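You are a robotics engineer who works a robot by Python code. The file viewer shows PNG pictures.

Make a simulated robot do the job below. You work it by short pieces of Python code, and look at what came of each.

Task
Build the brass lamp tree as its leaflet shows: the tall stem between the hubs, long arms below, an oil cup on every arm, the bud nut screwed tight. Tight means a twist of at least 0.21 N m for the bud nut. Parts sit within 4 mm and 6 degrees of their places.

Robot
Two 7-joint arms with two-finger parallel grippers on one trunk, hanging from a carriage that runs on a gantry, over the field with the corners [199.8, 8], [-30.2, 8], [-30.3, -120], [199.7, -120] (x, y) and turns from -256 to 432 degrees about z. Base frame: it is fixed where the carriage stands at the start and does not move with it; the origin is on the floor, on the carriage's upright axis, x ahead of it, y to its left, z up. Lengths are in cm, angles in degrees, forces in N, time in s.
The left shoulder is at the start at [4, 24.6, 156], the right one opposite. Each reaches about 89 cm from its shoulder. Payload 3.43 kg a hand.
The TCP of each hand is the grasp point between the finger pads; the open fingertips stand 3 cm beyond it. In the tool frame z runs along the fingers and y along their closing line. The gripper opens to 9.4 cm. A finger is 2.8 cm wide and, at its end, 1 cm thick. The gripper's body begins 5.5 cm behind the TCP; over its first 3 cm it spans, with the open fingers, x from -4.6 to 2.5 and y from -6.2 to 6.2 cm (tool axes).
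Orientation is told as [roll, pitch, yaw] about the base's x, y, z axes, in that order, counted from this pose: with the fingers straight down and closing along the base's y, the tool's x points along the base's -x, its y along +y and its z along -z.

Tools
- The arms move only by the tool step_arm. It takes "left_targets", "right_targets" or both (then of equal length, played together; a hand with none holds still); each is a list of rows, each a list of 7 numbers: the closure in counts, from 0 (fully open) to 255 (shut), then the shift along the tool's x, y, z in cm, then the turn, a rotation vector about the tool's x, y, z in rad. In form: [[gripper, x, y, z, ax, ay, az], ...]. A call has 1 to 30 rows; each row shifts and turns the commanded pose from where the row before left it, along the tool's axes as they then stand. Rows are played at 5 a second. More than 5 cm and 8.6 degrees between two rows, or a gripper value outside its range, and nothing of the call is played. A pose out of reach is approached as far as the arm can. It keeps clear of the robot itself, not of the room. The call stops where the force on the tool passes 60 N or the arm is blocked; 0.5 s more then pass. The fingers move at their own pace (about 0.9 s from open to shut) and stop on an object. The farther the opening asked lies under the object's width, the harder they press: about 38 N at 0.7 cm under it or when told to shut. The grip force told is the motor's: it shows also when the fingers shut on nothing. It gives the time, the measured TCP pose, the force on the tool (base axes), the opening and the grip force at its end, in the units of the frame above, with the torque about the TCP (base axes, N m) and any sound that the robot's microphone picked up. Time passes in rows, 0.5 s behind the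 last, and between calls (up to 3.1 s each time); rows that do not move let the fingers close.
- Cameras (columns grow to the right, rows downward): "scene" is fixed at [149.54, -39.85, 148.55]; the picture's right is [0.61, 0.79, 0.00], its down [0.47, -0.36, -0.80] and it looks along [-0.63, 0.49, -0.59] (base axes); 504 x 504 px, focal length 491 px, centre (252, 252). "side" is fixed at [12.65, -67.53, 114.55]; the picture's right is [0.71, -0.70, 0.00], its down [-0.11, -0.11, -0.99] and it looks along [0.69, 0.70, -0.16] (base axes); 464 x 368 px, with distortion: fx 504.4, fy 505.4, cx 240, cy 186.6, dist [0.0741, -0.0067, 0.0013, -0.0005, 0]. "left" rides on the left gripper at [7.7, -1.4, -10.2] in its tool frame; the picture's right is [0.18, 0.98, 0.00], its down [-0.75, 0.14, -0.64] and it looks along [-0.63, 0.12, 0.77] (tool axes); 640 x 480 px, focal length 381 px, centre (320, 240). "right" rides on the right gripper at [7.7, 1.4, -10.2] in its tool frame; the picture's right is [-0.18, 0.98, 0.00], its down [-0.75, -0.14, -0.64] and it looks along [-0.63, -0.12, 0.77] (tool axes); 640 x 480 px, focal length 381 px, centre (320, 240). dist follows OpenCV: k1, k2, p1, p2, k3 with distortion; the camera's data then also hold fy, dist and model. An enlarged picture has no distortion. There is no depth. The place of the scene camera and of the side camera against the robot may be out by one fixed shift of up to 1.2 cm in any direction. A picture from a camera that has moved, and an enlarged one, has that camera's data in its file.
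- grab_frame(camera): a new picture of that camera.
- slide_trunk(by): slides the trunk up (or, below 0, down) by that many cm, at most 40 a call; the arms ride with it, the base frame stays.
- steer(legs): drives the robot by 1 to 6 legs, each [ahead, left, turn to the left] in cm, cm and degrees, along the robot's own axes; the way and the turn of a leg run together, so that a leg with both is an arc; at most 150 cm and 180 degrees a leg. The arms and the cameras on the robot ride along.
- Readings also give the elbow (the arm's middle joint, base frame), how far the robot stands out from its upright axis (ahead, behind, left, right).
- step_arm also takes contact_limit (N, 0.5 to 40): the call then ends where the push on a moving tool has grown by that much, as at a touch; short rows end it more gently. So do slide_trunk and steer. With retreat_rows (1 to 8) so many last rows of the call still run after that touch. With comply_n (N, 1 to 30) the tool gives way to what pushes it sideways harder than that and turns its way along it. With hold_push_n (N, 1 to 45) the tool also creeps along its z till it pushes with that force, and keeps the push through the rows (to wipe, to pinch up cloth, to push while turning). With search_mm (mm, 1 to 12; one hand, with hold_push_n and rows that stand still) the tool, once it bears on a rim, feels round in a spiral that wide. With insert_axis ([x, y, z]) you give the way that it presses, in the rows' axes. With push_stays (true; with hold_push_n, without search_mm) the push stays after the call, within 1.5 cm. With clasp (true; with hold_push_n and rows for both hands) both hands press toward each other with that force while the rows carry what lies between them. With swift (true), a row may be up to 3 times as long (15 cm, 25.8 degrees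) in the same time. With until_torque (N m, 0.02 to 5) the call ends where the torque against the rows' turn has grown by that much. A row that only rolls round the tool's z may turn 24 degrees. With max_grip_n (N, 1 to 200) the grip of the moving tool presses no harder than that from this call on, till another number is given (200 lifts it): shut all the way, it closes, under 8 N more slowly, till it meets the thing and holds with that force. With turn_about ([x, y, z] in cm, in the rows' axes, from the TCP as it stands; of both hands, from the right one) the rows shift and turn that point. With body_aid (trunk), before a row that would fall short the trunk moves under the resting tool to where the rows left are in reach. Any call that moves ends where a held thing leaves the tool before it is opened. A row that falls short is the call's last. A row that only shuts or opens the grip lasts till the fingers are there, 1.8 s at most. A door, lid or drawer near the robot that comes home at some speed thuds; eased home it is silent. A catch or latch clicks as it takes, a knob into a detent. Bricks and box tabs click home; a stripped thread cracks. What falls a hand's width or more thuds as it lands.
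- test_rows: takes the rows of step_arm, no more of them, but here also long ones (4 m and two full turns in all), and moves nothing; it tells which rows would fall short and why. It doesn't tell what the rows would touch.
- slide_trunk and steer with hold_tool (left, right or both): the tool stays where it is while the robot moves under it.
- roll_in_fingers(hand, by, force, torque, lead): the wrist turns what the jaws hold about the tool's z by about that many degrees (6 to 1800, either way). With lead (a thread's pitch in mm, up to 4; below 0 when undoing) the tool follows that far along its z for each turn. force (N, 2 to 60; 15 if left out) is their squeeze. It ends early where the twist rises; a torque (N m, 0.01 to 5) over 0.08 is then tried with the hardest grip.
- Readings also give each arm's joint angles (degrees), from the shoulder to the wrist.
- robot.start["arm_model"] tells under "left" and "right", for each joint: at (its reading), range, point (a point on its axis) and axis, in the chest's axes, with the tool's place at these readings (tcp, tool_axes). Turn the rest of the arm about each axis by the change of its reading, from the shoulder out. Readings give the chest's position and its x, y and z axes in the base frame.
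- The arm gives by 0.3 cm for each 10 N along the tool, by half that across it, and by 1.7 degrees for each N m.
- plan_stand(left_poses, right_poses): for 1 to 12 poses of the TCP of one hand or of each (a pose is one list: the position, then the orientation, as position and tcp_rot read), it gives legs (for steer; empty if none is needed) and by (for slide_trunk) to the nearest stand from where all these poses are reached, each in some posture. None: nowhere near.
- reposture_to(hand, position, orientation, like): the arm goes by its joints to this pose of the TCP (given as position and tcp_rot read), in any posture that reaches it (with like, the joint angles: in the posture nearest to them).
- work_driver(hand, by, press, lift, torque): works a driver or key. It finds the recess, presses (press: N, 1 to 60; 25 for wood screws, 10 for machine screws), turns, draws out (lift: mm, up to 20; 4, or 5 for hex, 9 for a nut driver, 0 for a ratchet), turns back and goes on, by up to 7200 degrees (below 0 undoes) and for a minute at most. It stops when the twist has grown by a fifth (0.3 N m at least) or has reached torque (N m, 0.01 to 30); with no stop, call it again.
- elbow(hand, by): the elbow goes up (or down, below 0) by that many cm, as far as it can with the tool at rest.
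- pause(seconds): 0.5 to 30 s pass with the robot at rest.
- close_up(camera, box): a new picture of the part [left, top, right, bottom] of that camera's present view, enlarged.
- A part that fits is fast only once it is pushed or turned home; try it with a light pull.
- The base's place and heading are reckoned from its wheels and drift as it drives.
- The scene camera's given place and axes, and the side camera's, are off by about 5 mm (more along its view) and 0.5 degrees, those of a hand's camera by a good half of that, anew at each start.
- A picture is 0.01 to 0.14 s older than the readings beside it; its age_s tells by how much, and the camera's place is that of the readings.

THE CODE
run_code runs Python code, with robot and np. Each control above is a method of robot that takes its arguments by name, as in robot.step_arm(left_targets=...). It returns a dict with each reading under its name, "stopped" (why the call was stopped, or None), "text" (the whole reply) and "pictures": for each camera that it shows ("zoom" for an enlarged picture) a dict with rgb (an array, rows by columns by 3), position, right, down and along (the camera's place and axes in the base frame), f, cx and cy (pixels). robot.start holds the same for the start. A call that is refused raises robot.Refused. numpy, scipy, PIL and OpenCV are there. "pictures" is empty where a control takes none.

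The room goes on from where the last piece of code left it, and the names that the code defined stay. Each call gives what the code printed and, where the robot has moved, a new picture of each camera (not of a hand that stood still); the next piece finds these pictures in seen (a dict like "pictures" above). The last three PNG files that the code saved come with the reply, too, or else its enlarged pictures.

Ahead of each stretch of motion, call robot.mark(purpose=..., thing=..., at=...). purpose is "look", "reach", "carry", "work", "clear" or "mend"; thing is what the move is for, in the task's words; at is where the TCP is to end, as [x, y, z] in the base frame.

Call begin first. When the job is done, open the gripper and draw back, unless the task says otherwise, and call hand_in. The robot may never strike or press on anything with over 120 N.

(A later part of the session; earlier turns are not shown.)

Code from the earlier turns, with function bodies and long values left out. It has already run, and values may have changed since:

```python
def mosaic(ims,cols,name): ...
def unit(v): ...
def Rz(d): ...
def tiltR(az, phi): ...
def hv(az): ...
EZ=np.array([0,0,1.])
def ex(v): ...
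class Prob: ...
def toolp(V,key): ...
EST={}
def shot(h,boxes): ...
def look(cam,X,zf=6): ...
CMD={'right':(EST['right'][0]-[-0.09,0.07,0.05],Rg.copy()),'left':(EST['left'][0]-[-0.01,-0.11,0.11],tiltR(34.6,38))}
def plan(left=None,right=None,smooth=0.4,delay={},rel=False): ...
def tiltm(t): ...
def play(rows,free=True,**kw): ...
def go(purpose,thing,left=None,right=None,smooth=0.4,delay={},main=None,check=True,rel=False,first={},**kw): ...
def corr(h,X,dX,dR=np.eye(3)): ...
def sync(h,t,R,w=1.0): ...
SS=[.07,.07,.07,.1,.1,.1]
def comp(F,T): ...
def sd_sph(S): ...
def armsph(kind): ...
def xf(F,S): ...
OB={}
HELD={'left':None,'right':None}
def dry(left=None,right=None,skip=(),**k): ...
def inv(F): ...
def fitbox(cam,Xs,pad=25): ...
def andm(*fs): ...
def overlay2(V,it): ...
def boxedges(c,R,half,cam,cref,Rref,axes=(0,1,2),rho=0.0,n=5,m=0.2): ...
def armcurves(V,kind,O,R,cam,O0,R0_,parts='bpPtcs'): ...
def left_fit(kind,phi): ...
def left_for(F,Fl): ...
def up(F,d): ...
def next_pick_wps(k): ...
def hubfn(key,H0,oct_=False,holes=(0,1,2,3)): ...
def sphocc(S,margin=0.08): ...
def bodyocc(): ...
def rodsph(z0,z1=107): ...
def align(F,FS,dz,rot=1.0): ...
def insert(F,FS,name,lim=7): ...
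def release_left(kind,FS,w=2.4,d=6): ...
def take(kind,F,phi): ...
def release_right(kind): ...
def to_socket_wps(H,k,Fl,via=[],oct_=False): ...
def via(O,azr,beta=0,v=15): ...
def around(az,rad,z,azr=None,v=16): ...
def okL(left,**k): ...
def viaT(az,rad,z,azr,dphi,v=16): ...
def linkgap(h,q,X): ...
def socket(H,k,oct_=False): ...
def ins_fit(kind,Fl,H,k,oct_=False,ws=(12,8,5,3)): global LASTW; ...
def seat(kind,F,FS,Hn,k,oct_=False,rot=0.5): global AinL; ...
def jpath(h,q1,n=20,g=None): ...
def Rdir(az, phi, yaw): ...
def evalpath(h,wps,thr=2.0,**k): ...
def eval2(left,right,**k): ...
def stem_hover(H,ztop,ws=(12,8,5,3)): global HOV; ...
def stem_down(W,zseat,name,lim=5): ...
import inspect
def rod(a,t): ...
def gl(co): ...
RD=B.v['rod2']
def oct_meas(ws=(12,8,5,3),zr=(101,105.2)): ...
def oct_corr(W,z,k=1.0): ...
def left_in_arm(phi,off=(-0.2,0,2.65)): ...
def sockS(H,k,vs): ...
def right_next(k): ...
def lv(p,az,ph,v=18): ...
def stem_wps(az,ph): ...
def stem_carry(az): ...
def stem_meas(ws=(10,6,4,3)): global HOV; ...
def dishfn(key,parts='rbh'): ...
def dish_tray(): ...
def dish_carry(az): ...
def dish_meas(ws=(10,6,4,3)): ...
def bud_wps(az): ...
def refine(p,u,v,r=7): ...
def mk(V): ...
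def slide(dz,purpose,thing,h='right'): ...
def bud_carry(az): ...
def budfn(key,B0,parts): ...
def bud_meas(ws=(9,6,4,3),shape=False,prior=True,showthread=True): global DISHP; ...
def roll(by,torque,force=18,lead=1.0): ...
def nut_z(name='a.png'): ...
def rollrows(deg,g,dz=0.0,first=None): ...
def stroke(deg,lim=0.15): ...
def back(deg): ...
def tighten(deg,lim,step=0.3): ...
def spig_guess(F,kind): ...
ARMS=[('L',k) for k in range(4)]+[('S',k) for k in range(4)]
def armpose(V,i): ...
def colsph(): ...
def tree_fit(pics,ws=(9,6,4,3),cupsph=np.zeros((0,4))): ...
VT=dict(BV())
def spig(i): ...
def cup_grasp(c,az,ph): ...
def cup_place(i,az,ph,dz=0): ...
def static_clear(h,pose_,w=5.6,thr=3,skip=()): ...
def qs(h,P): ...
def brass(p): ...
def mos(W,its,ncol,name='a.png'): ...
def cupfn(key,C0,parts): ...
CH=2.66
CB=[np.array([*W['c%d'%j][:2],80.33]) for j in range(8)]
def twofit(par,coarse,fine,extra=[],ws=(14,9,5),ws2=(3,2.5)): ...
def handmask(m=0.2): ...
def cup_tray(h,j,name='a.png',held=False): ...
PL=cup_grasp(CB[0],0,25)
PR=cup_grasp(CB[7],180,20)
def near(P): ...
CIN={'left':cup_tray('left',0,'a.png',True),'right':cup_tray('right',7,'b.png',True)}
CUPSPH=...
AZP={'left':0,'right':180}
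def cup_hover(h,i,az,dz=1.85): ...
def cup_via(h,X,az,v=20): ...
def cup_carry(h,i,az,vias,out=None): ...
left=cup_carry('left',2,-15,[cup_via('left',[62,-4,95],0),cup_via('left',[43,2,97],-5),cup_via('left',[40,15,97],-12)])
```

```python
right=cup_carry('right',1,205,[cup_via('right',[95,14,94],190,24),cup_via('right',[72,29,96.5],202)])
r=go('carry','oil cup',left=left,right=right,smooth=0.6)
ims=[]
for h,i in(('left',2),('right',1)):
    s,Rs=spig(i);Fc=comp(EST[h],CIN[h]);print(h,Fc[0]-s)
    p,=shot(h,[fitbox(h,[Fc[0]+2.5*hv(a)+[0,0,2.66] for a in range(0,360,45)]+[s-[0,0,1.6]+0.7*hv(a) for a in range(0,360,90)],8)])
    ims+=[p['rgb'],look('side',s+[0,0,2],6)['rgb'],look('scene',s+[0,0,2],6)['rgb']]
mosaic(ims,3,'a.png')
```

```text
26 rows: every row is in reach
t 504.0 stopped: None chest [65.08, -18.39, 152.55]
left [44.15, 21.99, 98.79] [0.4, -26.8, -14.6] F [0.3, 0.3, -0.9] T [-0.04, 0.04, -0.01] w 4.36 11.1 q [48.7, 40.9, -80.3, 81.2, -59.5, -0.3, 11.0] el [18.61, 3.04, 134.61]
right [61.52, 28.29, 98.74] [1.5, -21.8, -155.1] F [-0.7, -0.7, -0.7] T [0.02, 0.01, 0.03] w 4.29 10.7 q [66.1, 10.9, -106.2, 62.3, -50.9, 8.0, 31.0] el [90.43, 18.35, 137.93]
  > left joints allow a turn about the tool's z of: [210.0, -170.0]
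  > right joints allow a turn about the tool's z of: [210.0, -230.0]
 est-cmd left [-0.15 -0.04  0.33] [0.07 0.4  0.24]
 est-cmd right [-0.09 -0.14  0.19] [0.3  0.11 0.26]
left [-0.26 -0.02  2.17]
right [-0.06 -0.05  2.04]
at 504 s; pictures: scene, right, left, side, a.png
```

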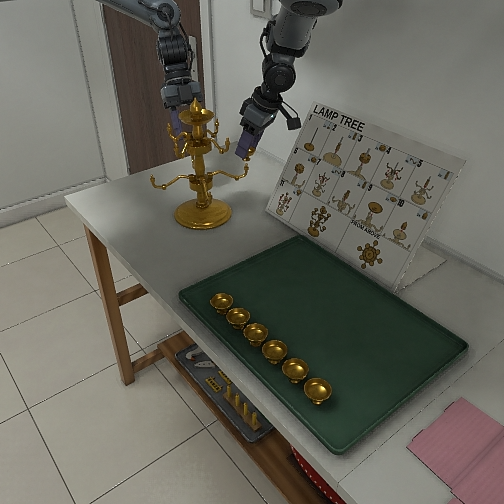

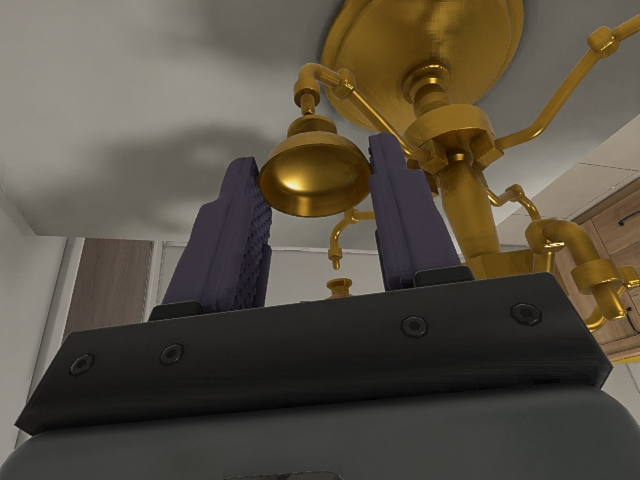

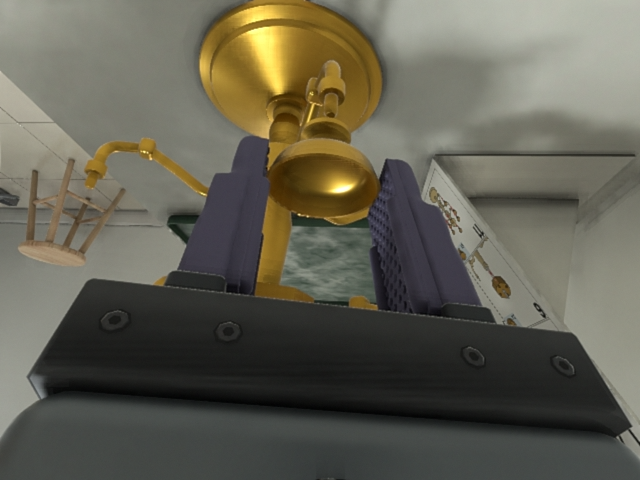

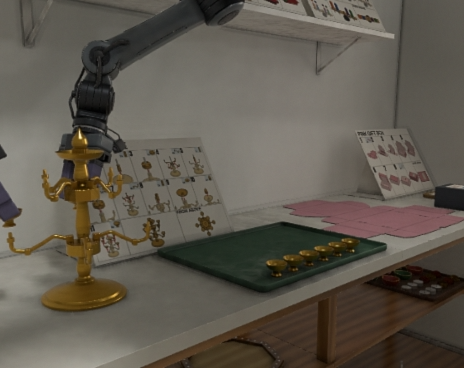

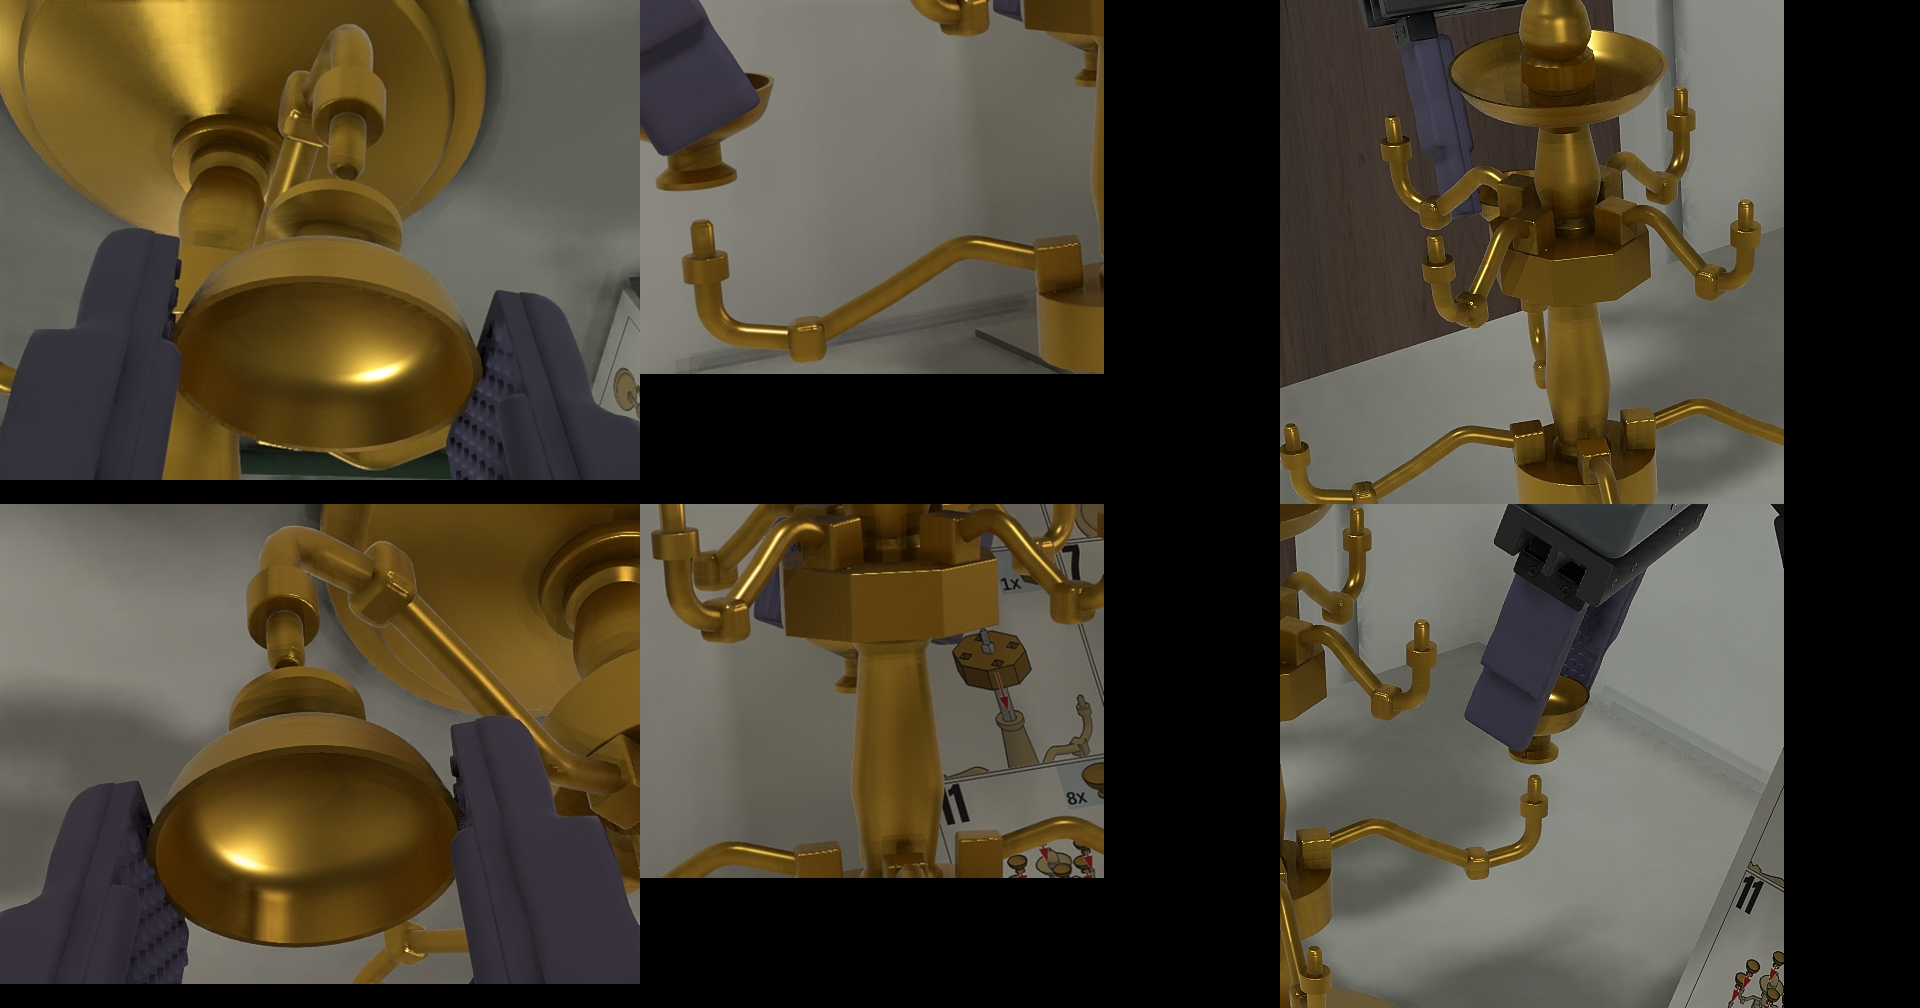

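```python
SETCUPS={}
def cupocc_sph(F): return xf(F,np.r_[CUPSPH,[[0,0,1.9,1.3],[0,0,0.7,0.7]]])
def spigfn(i,F0): 
    kind=ARMS[i][0];return lambda V,c:armcurves(V,kind,F0[0]+V['sp'],F0[1],c,F0[0],F0[1],'cs')
def cup_meas(h,i,name='a.png',ws=(10,7,4),loose=1.0):
    F0=armpose(VT,i);s,Rs=spig(i);Fc=comp(EST[h],CIN[h]);C0=Fc[0];tl=np.degrees(np.cross(EZ,Fc[1][:,2]))[:2]
    p,=shot(h,[fitbox(h,[C0+2.5*hv(a)+[0,0,2.66] for a in range(0,360,45)]+[s-[0,0,1.2]+0.7*hv(a) for a in range(0,360,90)],8)]);k=p['key']
    pd,psn=look('side',s+[0,0,2],6),look('scene',s+[0,0,2],6)
    oth=np.concatenate([colsph()]+[xf(armpose(VT,j),armsph(ARMS[j][0])) for j in range(8) if j!=i]+[cupocc_sph(F) for j,F in SETCUPS.items() if j!=i])
    oc=andm(handmask(0.15),sphocc(oth,0.12));cs_=cupocc_sph(Fc)
    bowl=sphocc(np.r_[cs_[:20],cs_[-2:-1]],0.0);osp=andm(oc,sphocc(cs_,0.05));ofoot=andm(oc,lambda uv,X,t:bowl(uv,X,t)|((X-C0)@Fc[1][:,2]>1.5))
    its=[(p,cupfn('c',C0,'ofB'),oc),(p,spigfn(i,F0),osp)]
    for q in(pd,psn): its+=[(q,cupfn('c',C0,'OsBw'),ofoot),(q,spigfn(i,F0),osp)]
    rim0=CIN[h][0]+CH*CIN[h][1][:,2];ax0=CIN[h][1][:,2]
    def held(V):
        t,R=toolp(V,k);ax=tiltm(V['c'][3:5])[:,2];d=R.T@ax-ax0
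        return np.r_[(R.T@(V['c'][:3]+CH*ax-t)-rim0)/(np.array([0.04,0.02,0.04])*loose),np.degrees(d)/(np.array([1.0,0.4,1.0])*loose)]
    par={k:(np.zeros(6),SS),'c':([*C0,*tl],[1,1,1,5,5]),'sp':(np.zeros(3),[.08,.08,.04])}
    first=[(p,cupfn('c',C0,'B'),oc)]+its[1:]
    W=twofit(par,first,its,[('held',held)],ws,(3,2.5));mos(W,its,3,name);EST[h]=toolp(W,k)
    c=W['c'][:3];ax=tiltm(W['c'][3:5])[:,2];sp=s+W['sp'];e=c-sp;ez=e@Rs[:,2];lat=e-ez*Rs[:,2]
    print(h,'foot: lateral',lat,'height over collar',round(ez,2),'tilt vs spigot',np.degrees(np.cross(Rs[:,2],ax))[:2],'est-cmd',EST[h][0]-CMD[h][0])
    return dict(c=c,ax=ax,sp=sp,sax=Rs[:,2],lat=lat,ez=ez,F=(c,tiltm(W['c'][3:5])))
ML=cup_meas('left',2,'a.png');MR=cup_meas('right',1,'b.png')
```

```text
edges n/rms px: [(66, 1.07), (30, 0.92), (35, 0.5), (31, 0.77), (3, 0.16), (7, 0.21)]
  L153 [ 0.13 -0.08 -0.03  0.01 -0.06 -0.  ] [0.02 0.02 0.01 0.09 0.09 0.1 ]
  c [45.33 21.65 94.11 -0.27 -2.04] [0.01 0.02 0.01 0.18 0.14]
  sp [-0.02 -0.   -0.01] [0.01 0.02 0.01]
left foot: lateral [-0.02 -0.11 -0.  ] height over collar 2.15 tilt vs spigot [0.04 0.37] est-cmd [-0.03 -0.12  0.29]
edges n/rms px: [(64, 0.75), (32, 0.88), (2, 0.17), (0, 0), (31, 0.43), (31, 0.54)]
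  R153 [ 0.01  0.02  0.01 -0.01 -0.01 -0.  ] [0.02 0.02 0.02 0.09 0.09 0.1 ]
  c [60.93 27.95 94.03 -1.92  0.82] [0.02 0.02 0.01 0.18 0.16]
  sp [-0.02  0.01 -0.02] [0.02 0.02 0.02]
right foot: lateral [-0.04 -0.13  0.01] height over collar 2.07 tilt vs spigot [ 0.4  -0.23] est-cmd [-0.07 -0.13  0.21]
at 504 s; pictures: a.png, b.png
```

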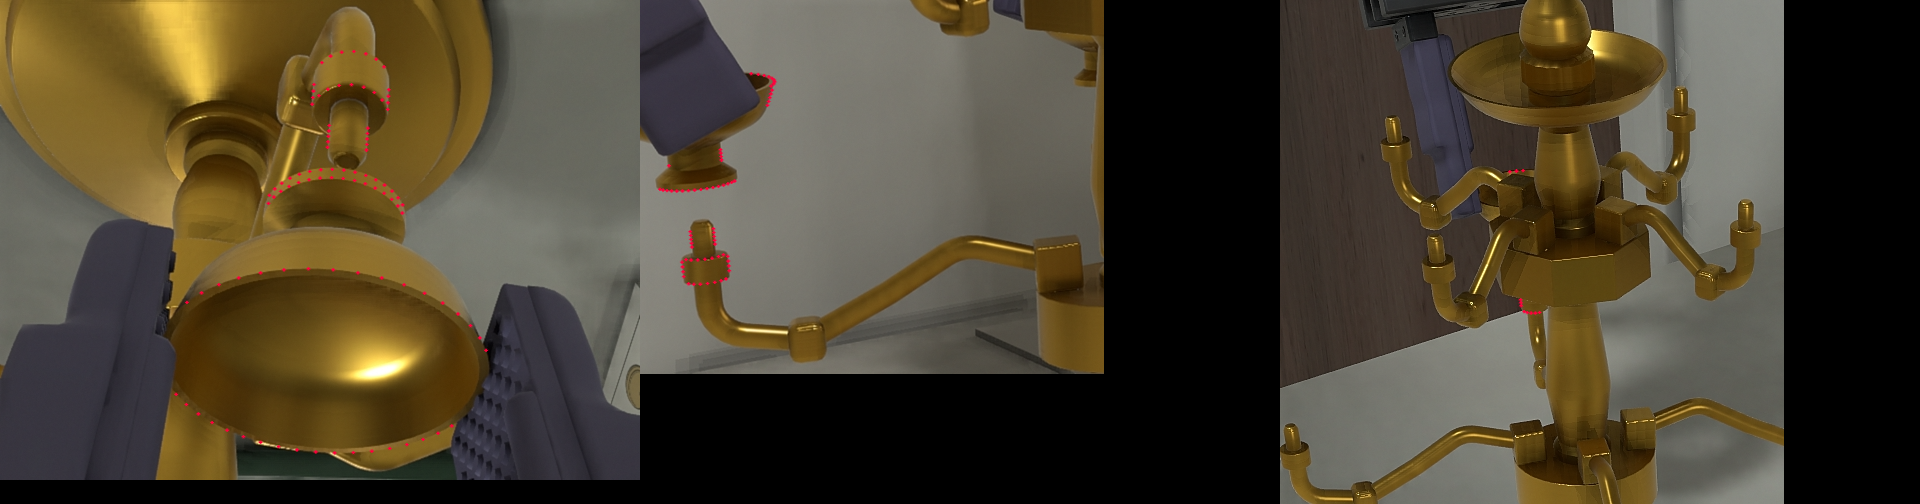

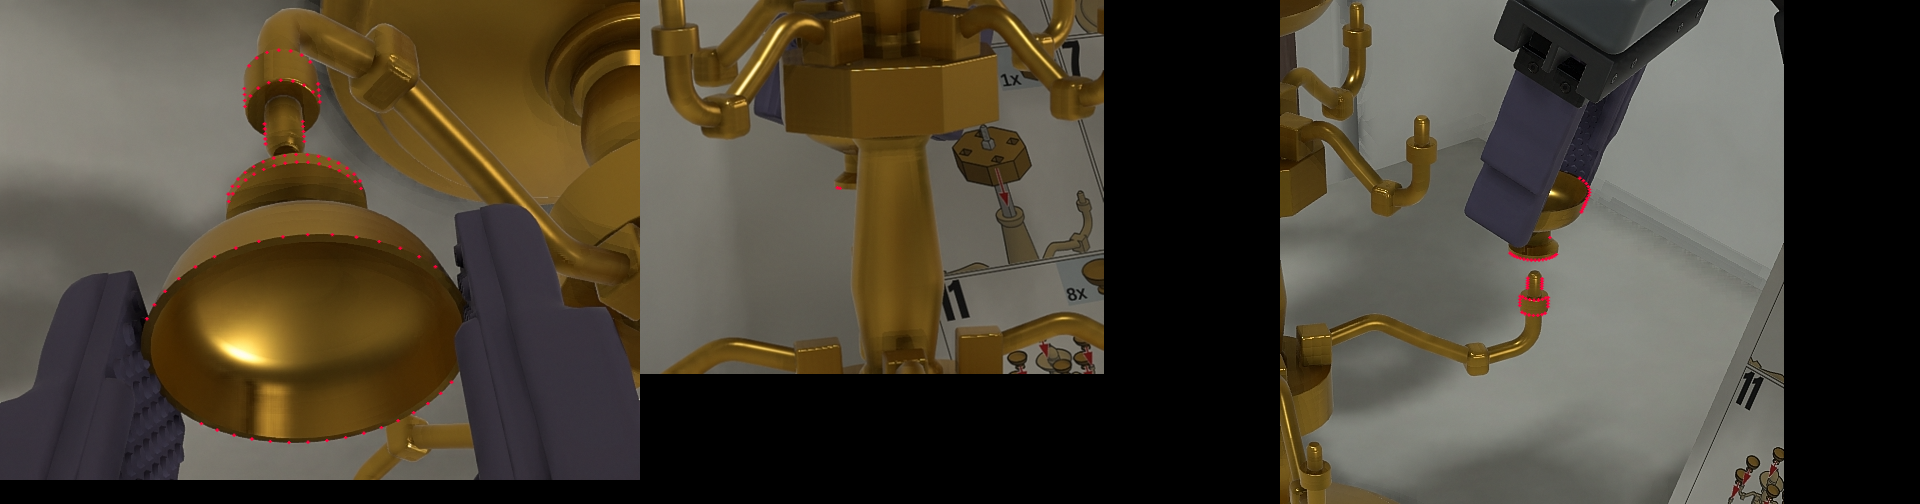

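```python
def cup_goal(h,M,hgt,k=0.9):
    sync(h,EST[h][0],CMD[h][1],1.0)
    return corr(h,M['c'],-k*M['lat']+(hgt-M['ez'])*M['sax'])
gl_,gr_=cup_goal('left',ML,1.2),cup_goal('right',MR,1.2)
r=go('carry','oil cup',left=[(*gl_,None,2.0)],right=[(*gr_,None,2.0)])
ML=cup_meas('left',2,'a.png',(7,4));MR=cup_meas('right',1,'b.png',(7,4))
```

```text
5 rows: every row is in reach
t 505.3 stopped: None chest [65.08, -18.39, 152.55]
left [44.18, 21.98, 97.83] [0.4, -26.8, -14.6] F [0.1, -0.2, -0.7] T [0.01, -0.02, 0.0] w 4.36 10.8 q [48.3, 39.9, -80.7, 79.1, -58.8, -0.1, 9.8] el [18.82, 3.14, 134.09]
right [61.53, 28.39, 97.8] [1.4, -21.8, -155.1] F [-0.3, -0.2, -0.1] T [0.0, 0.01, -0.01] w 4.29 10.7 q [65.3, 9.9, -106.6, 60.0, -50.3, 8.6, 29.9] el [89.63, 17.99, 137.67]
  > left joints allow a turn about the tool's z of: [210.0, -180.0]
  > right joints allow a turn about the tool's z of: [210.0, -230.0]
 est-cmd left [-0.08  0.06 -0.03] [0.08 0.42 0.28]
 est-cmd right [-0.01  0.06 -0.07] [0.35 0.08 0.2 ]
edges n/rms px: [(65, 1.0), (24, 1.09), (33, 0.55), (31, 0.79), (2, 0.25), (7, 0.21)]
  L154 [ 0.11 -0.01  0.02 -0.01 -0.08  0.  ] [0.02 0.02 0.01 0.1  0.09 0.1 ]
  c [45.42 21.79 93.15 -0.24 -1.97] [0.01 0.02 0.01 0.17 0.13]
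  sp [-0.02 -0.   -0.01] [0.01 0.02 0.01]
left foot: lateral [0.03 0.04 0.  ] height over collar 1.19 tilt vs spigot [0.07 0.45] est-cmd [ 0.03  0.05 -0.01]
edges n/rms px: [(64, 0.9), (22, 1.04), (12, 0.73), (0, 0), (30, 0.65), (29, 0.53)]
  R154 [-0.01 -0.02  0.02 -0.02  0.03 -0.  ] [0.02 0.01 0.02 0.1  0.09 0.1 ]
  c [60.93 28.07 93.11 -1.9   0.82] [0.01 0.01 0.01 0.17 0.15]
  sp [-0.02  0.02 -0.03] [0.02 0.01 0.02]
right foot: lateral [-0.02  0.03 -0.  ] height over collar 1.16 tilt vs spigot [ 0.42 -0.24] est-cmd [-0.02  0.04 -0.05]
at 505 s; pictures: scene, right, left, side, a.png, b.png
```

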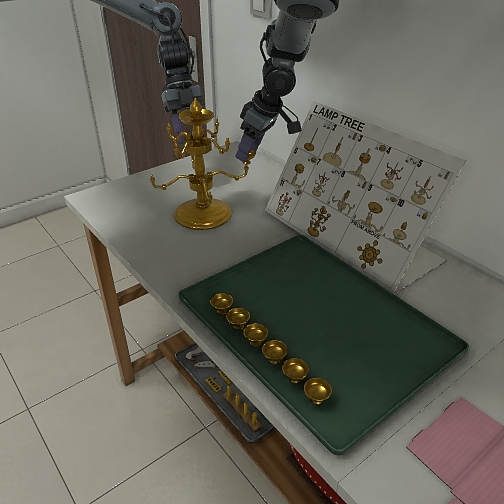

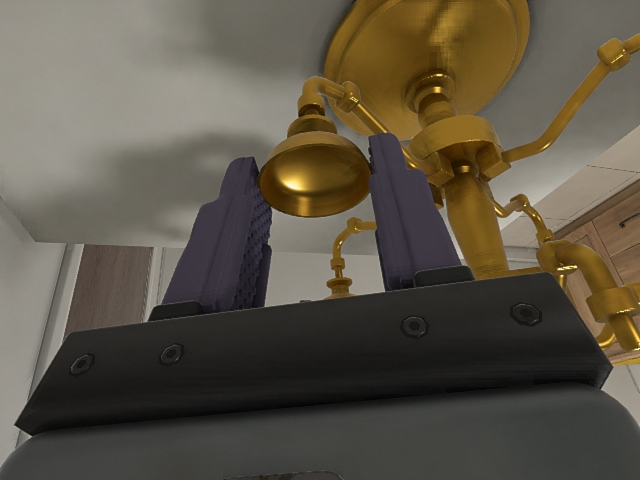

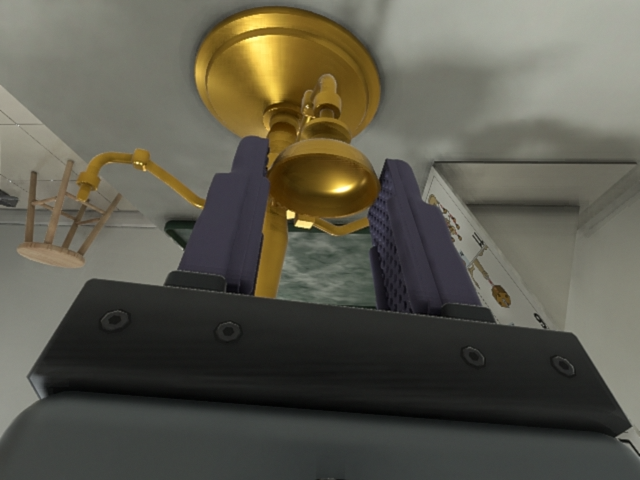

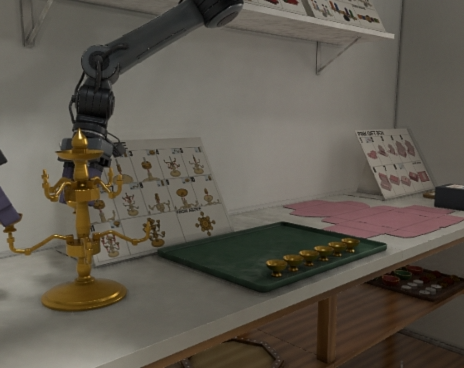

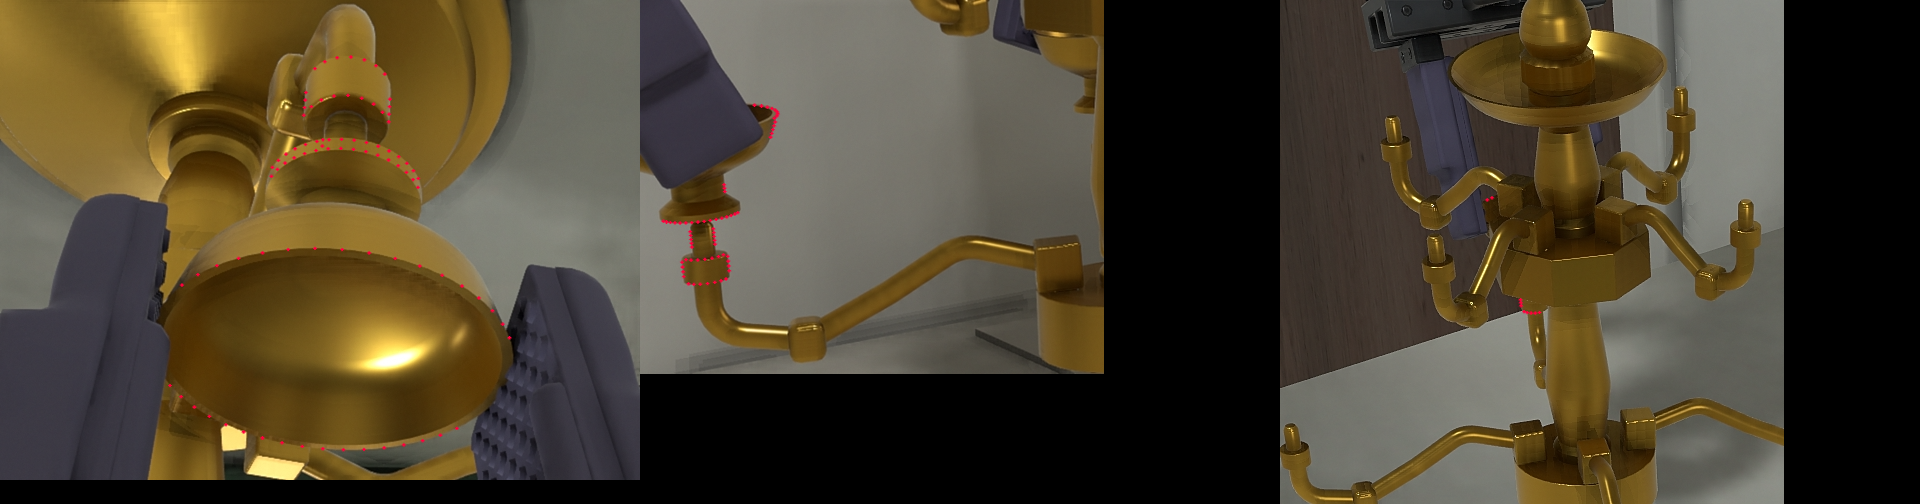

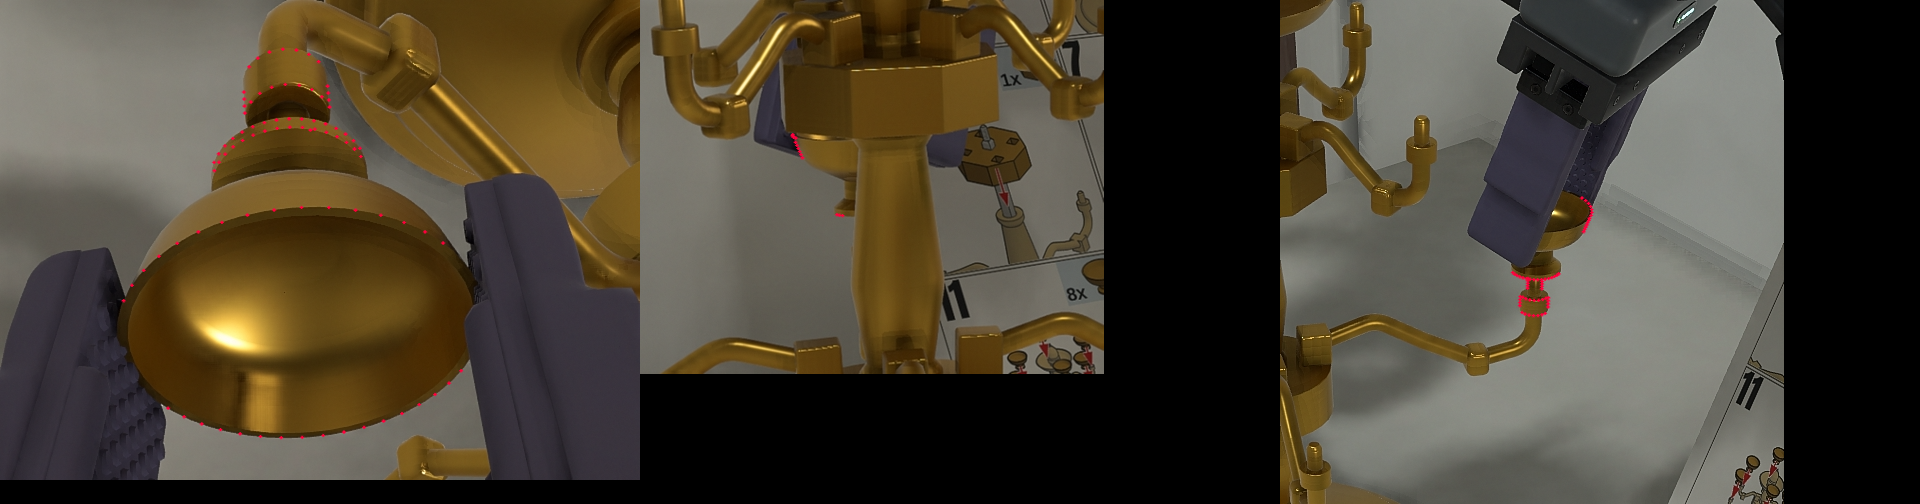

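```python
def cup_down(h,M,lim=3.5):
    p,R=cup_goal(h,M,1.0,0.8)
    r=go('carry','oil cup',**{h:[(p,R,None,1.0),(p-1.25*M['sax'],R,None,1.5)]},smooth=0.2,contact_limit=lim,check=False)
    print('height now',(comp(EST[h],CIN[h])[0]-M['sp'])@M['sax'],[l for l in r['text'].split('\n') if 'sound' in l.lower() or 'heard' in l.lower()]);return r
cup_down('left',ML);ML=cup_meas('left',2,'a.png',(8,5),2)
```

```text
t 507.0 stopped: None chest [65.08, -18.38, 152.56]
left [44.27, 21.93, 96.4] [0.4, -26.9, -14.6] F [-0.6, 0.6, 2.3] T [0.0, -0.03, 0.02] w 4.36 10.9 q [47.5, 38.7, -81.2, 76.5, -57.6, 0.3, 8.3] el [19.7, 3.29, 133.6]
  > left joints allow a turn about the tool's z of: [210.0, -180.0]
 est-cmd left [-0.09 -0.02  0.08] [0.08 0.35 0.22]
height now -0.16043643217677603 []
edges n/rms px: [(57, 0.9), (5, 1.54), (33, 0.57), (9, 1.41), (9, 0.77), (2, 2.12)]
  L155 [ 0.06  0.08 -0.01  0.01 -0.01  0.  ] [0.02 0.03 0.01 0.1  0.1  0.1 ]
  c [45.46 21.78 91.79 -0.77 -2.74] [0.01 0.03 0.01 0.16 0.13]
  sp [-0.06  0.05  0.07] [0.02 0.03 0.01]
left foot: lateral [ 0.04 -0.01  0.  ] height over collar -0.26 tilt vs spigot [-0.46 -0.32] est-cmd [-0.03  0.06  0.08]
at 507 s; pictures: scene, left, side, a.png
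```

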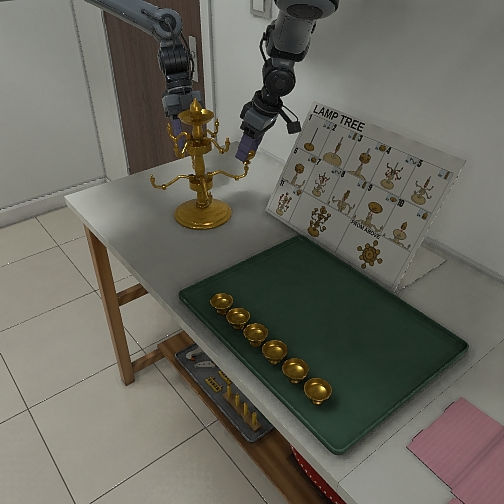

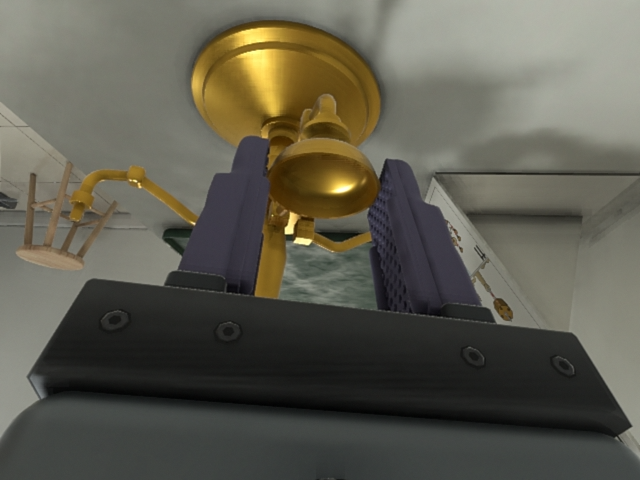

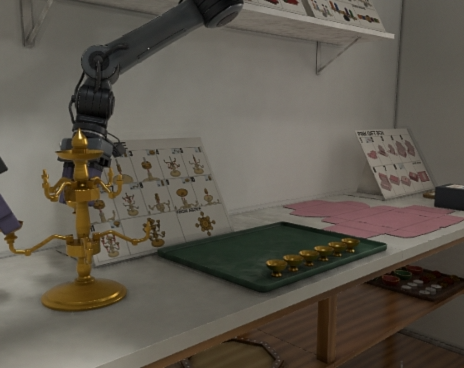

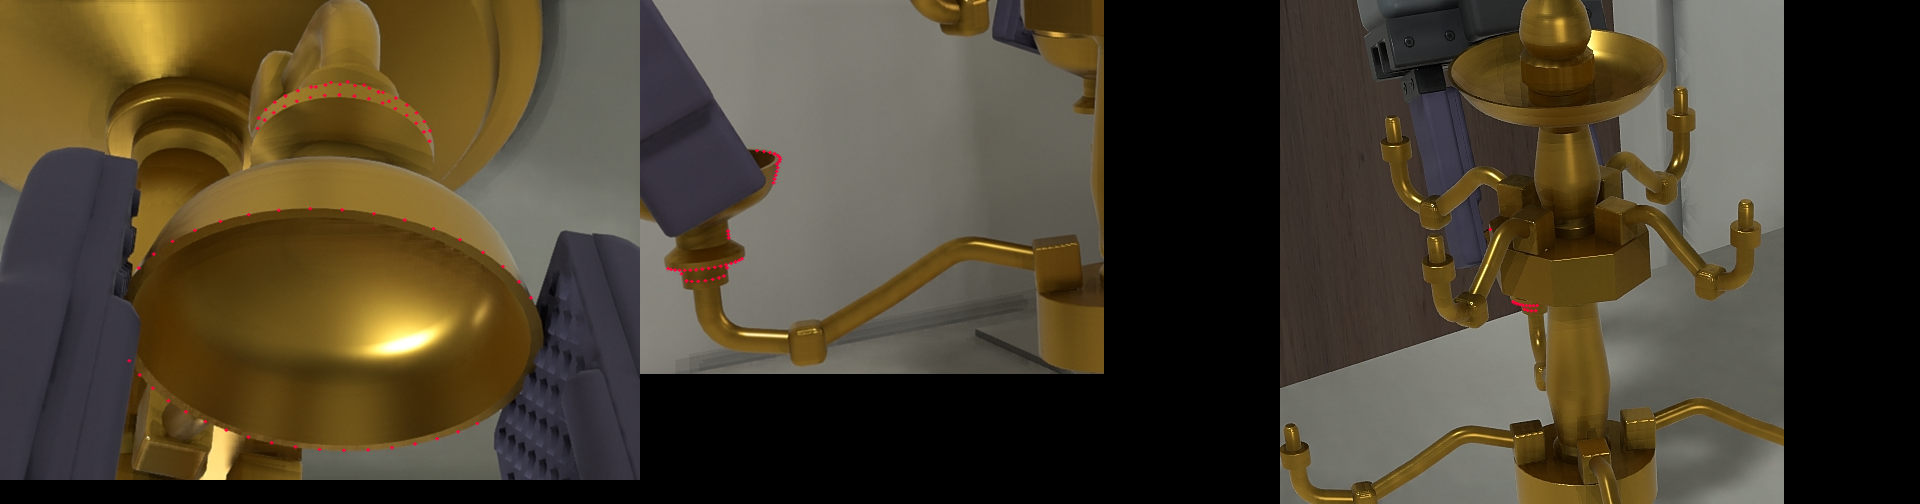

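```python
def cup_down(h,M,lim=3.5):
    p,R=cup_goal(h,M,1.0,0.8)
    r=go('carry','oil cup',**{h:[(p,R,None,1.0),(p-1.2*M['sax'],R,None,1.5)]},smooth=0.2,contact_limit=lim,check=False)
    hg=(comp(EST[h],CIN[h])[0]-M['sp'])@M['sax'];print('height now',hg);return hg
hg=cup_down('right',MR)
p1,=shot('right',[[230,70,400,230]]);p4=look('scene',spig(1)[0]+[0,0,1],6);mosaic([p1['rgb'],p4['rgb']],2,'b.png')
def cup_release(items):
    w={};first={}
    for h,i in items.items():
        s,Rs=spig(i);SETCUPS[i]=(s,Rs);HELD[h]=None;OB['set%d'%i]=sd_sph(xf((s,Rs),CUPSPH))
        pc_,Rc=CMD[h];w[h]=[(pc_-4.0*Rc[:,2],None,None,8)];first[h]=5.7
    return go('clear','oil cup',**w,first=first)
if abs(hg)<0.3:
    cup_release({'left':2,'right':1})
    ims=[]
    for h,i in(('left',2),('right',1)):
        s=spig(i)[0];ims+=[shot(h,[fitbox(h,[s+2.5*hv(a)+[0,0,2.66] for a in range(0,360,45)]+[s-[0,0,2]],10)])[0]['rgb'],look('side' if h=='left' else 'scene',s+[0,0,1],6)['rgb']]
    mosaic(ims,2,'a.png')
```

```text
t 508.6 stopped: None chest [65.08, -18.37, 152.56]
right [61.4, 28.43, 96.56] [1.4, -21.9, -155.1] F [0.9, -0.5, 2.3] T [-0.02, 0.0, 0.01] w 4.29 10.9 q [64.1, 8.6, -107.3, 56.9, -49.4, 9.4, 28.7] el [88.53, 18.01, 136.61]
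  > right joints allow a turn about the tool's z of: [220.0, -230.0]
 est-cmd right [-0.11  0.03  0.16] [0.31 0.16 0.23]
height now -0.048227223792736786
6 rows: every row is in reach
t 510.6 stopped: None chest [65.08, -18.38, 152.55]
left [42.54, 22.39, 99.93] [0.4, -26.8, -14.6] F [0.6, 1.3, -0.5] T [0.01, 0.01, 0.01] w 5.72 0.1 q [49.6, 42.7, -79.3, 81.6, -61.2, 0.9, 10.3] el [17.56, 2.52, 135.6]
right [62.92, 29.35, 100.1] [1.7, -22.3, -155.2] F [0.2, -0.2, 0.6] T [-0.01, -0.04, 0.01] w 5.65 0.1 q [67.3, 13.3, -105.0, 63.9, -52.5, 8.9, 30.1] el [91.74, 18.66, 138.84]
  > left joints allow a turn about the tool's z of: [210.0, -170.0]
  > right joints allow a turn about the tool's z of: [200.0, -230.0]
 est-cmd left [-0.03 -0.04 -0.01] [0.01 0.41 0.26]
 est-cmd right [ 0.09  0.18 -0.02] [-0.06  0.45  0.19]
at 511 s; pictures: scene, right, left, side, b.png, a.png
```

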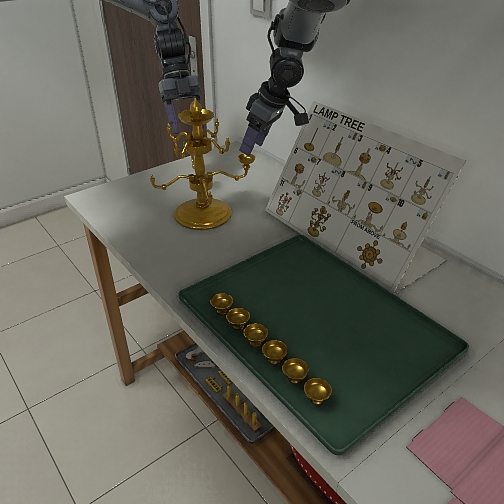

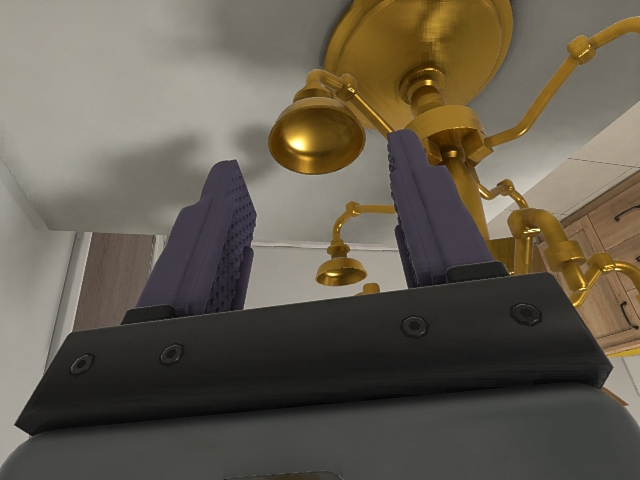

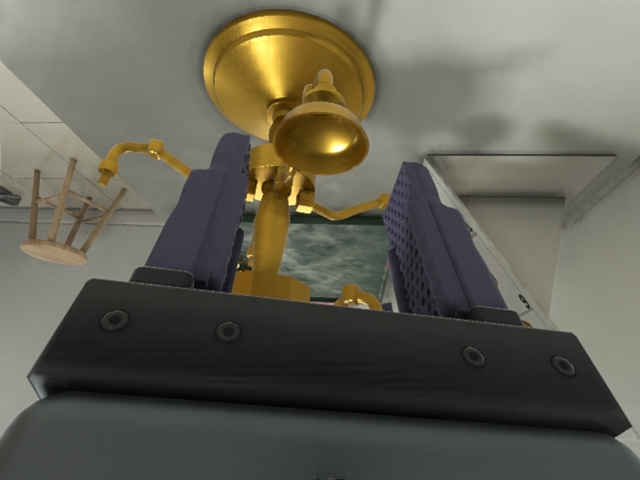

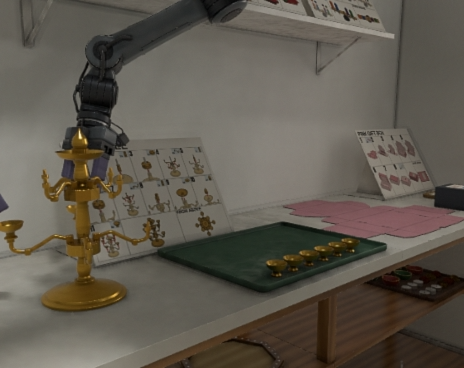

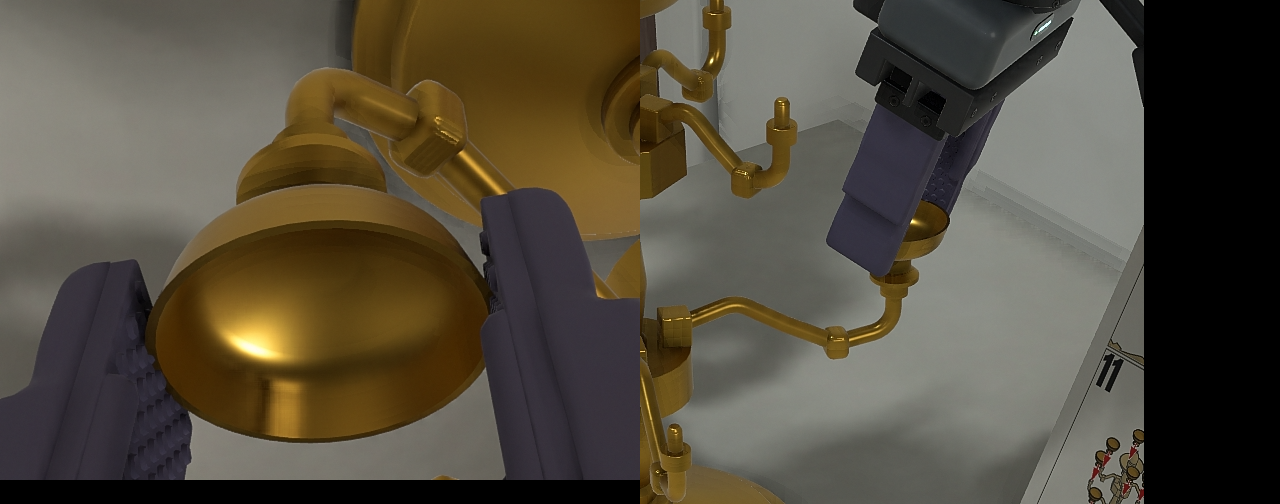

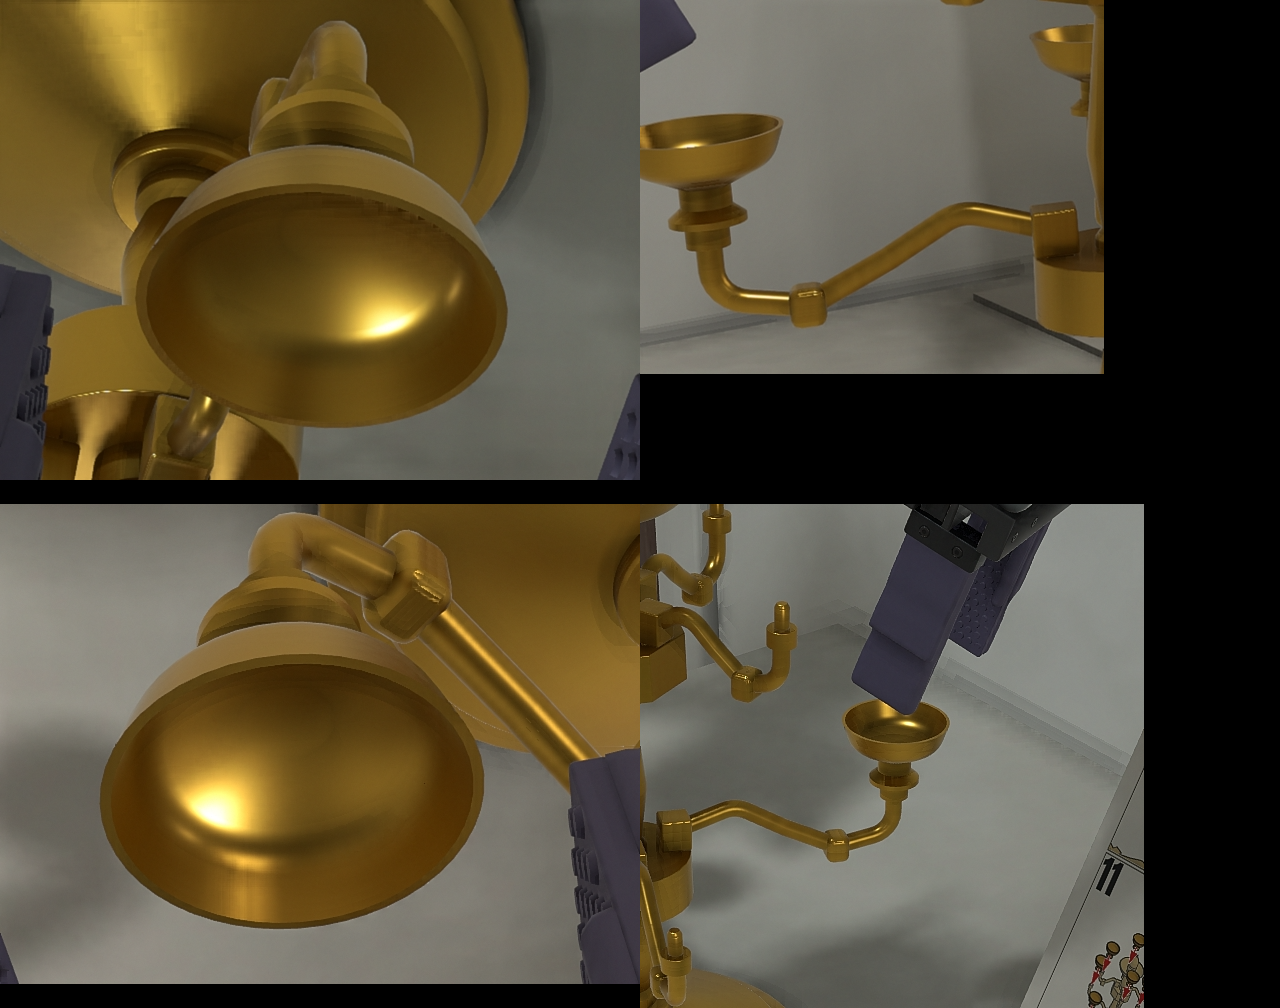

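```python
PHI={'left':25,'right':20}
def cup_pre(h,j):
    P=cup_grasp(CB[j],AZP[h],PHI[h]);pre=P[0]-3.2*P[1][:,2];s=-1 if h=='left' else 1
    return [(pre+[2*s,0,4.5],P[1],None,20),(pre,P[1],None,7)],P
def hv_(h,p,az,v=20): return (np.array(p,float),tiltR(az,PHI[h]),None,v)
wl,PL=cup_pre('left',1);wr,PR=cup_pre('right',6)
left=[hv_('left',[38.5,15,102],-12,14),hv_('left',[42,1,101.5],-5),hv_('left',[62,-4,99],0)]+wl
right=[hv_('right',[73,29,101],202,14),hv_('right',[96,13,97],190,24)]+wr
print(len(plan(right=right,smooth=0.6)[0]['right']),len(plan(left=left,smooth=0.6)[0]['left']))
dry(left+[(*PL,None,4)],right+[(*PR,None,4)],smooth=0.6)
```

```text
24 25
29 rows: left hand would fall short: row 23, 24, 25, 26, 27, 28 (row 23: the arm would meet the robot's body; short by 0.6 cm and 0.0 degrees; the last pose is in reach with the trunk moved by -10.0 cm; with body_aid the robot looks for a place from which the rows are in reach)
clearances: [((0.62, 26), ('r', 'fing', 'cup6')), ((0.63, 31), ('l', 'fing', 'cup1')), ((1.43, 28), ('l', 'fing', 'table')), ((1.51, 27), ('r', 'fing', 'table')), ((2.44, 28), ('l', 'fing', 'cup2')), ((2.45, 27), ('r', 'fing', 'cup5'))]
at 511 s; pictures: scene, side
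```

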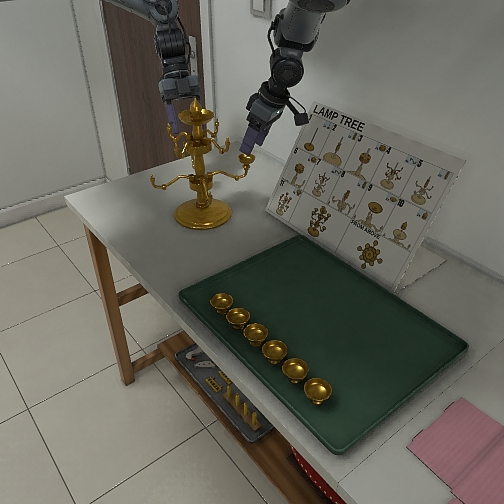

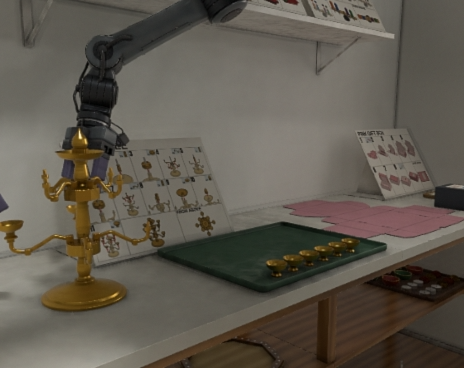

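```python
for az,ph in((0,32),(0,38),(15,32),(15,38),(30,32),(30,38),(-15,32)):
    AZP['left']=az;PHI['left']=ph;wl,PL=cup_pre('left',1)
    left=[(np.array([38.5,15,102.]),tiltR(-12,27),None,14),(np.array([42,1,101.5]),tiltR(az/2-5,29),None,20),hv_('left',[62,-4,99],az)]+wl
    print(az,ph,okL(left+[(*PL,None,4)],smooth=0.6))
```

```text
0 32 (29, "left hand would fall short: row 26, 27, 28 (row 26: the arm would meet the robot's body; short by 0.8 cm and 0.0 degrees; the last pose is in reach wi")
0 38 (29, "left hand would fall short: row 27, 28 (row 27: the arm would meet the robot's body; short by 0.4 cm and 0.0 degrees; the last pose is in reach with t")
15 32 (29, "left hand would fall short: row 27, 28 (row 27: the arm would meet the robot's body; short by 0.6 cm and 0.0 degrees; the last pose is in reach with t")
15 38 (29, 'every row is in reach')
30 32 (29, "left hand would fall short: row 26, 27, 28 (row 26: the arm would meet the robot's body; short by 0.8 cm and 0.0 degrees; the last pose is in reach wi")
30 38 (29, "left hand would fall short: row 27, 28 (row 27: the arm would meet the robot's body; short by 0.5 cm and 0.0 degrees; the last pose is in reach with t")
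-15 32 (29, "left hand would fall short: row 24, 25, 26, 27, 28 (row 24: the arm would meet the robot's body; short by 0.8 cm and 0.0 degrees; the last pose is in ")
at 511 s; pictures: scene, side
```

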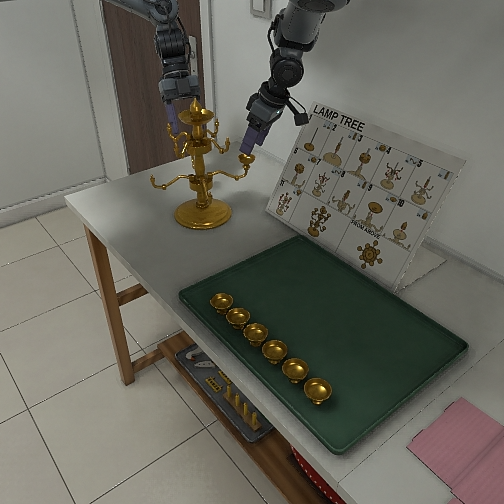

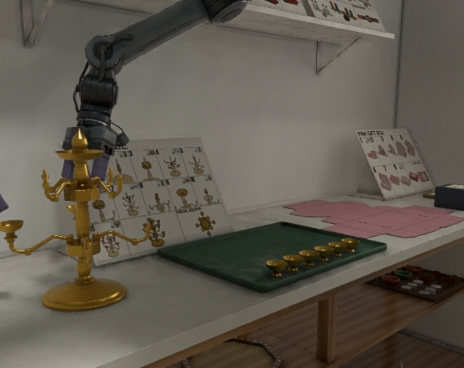

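```python
import inspect
AZP['left']=15; PHI['left']=38
print(AZP,PHI)
```

```text
{'left': 15, 'right': 180} {'left': 38, 'right': 20}
at 511 s; pictures: none, as the robot has not moved
```

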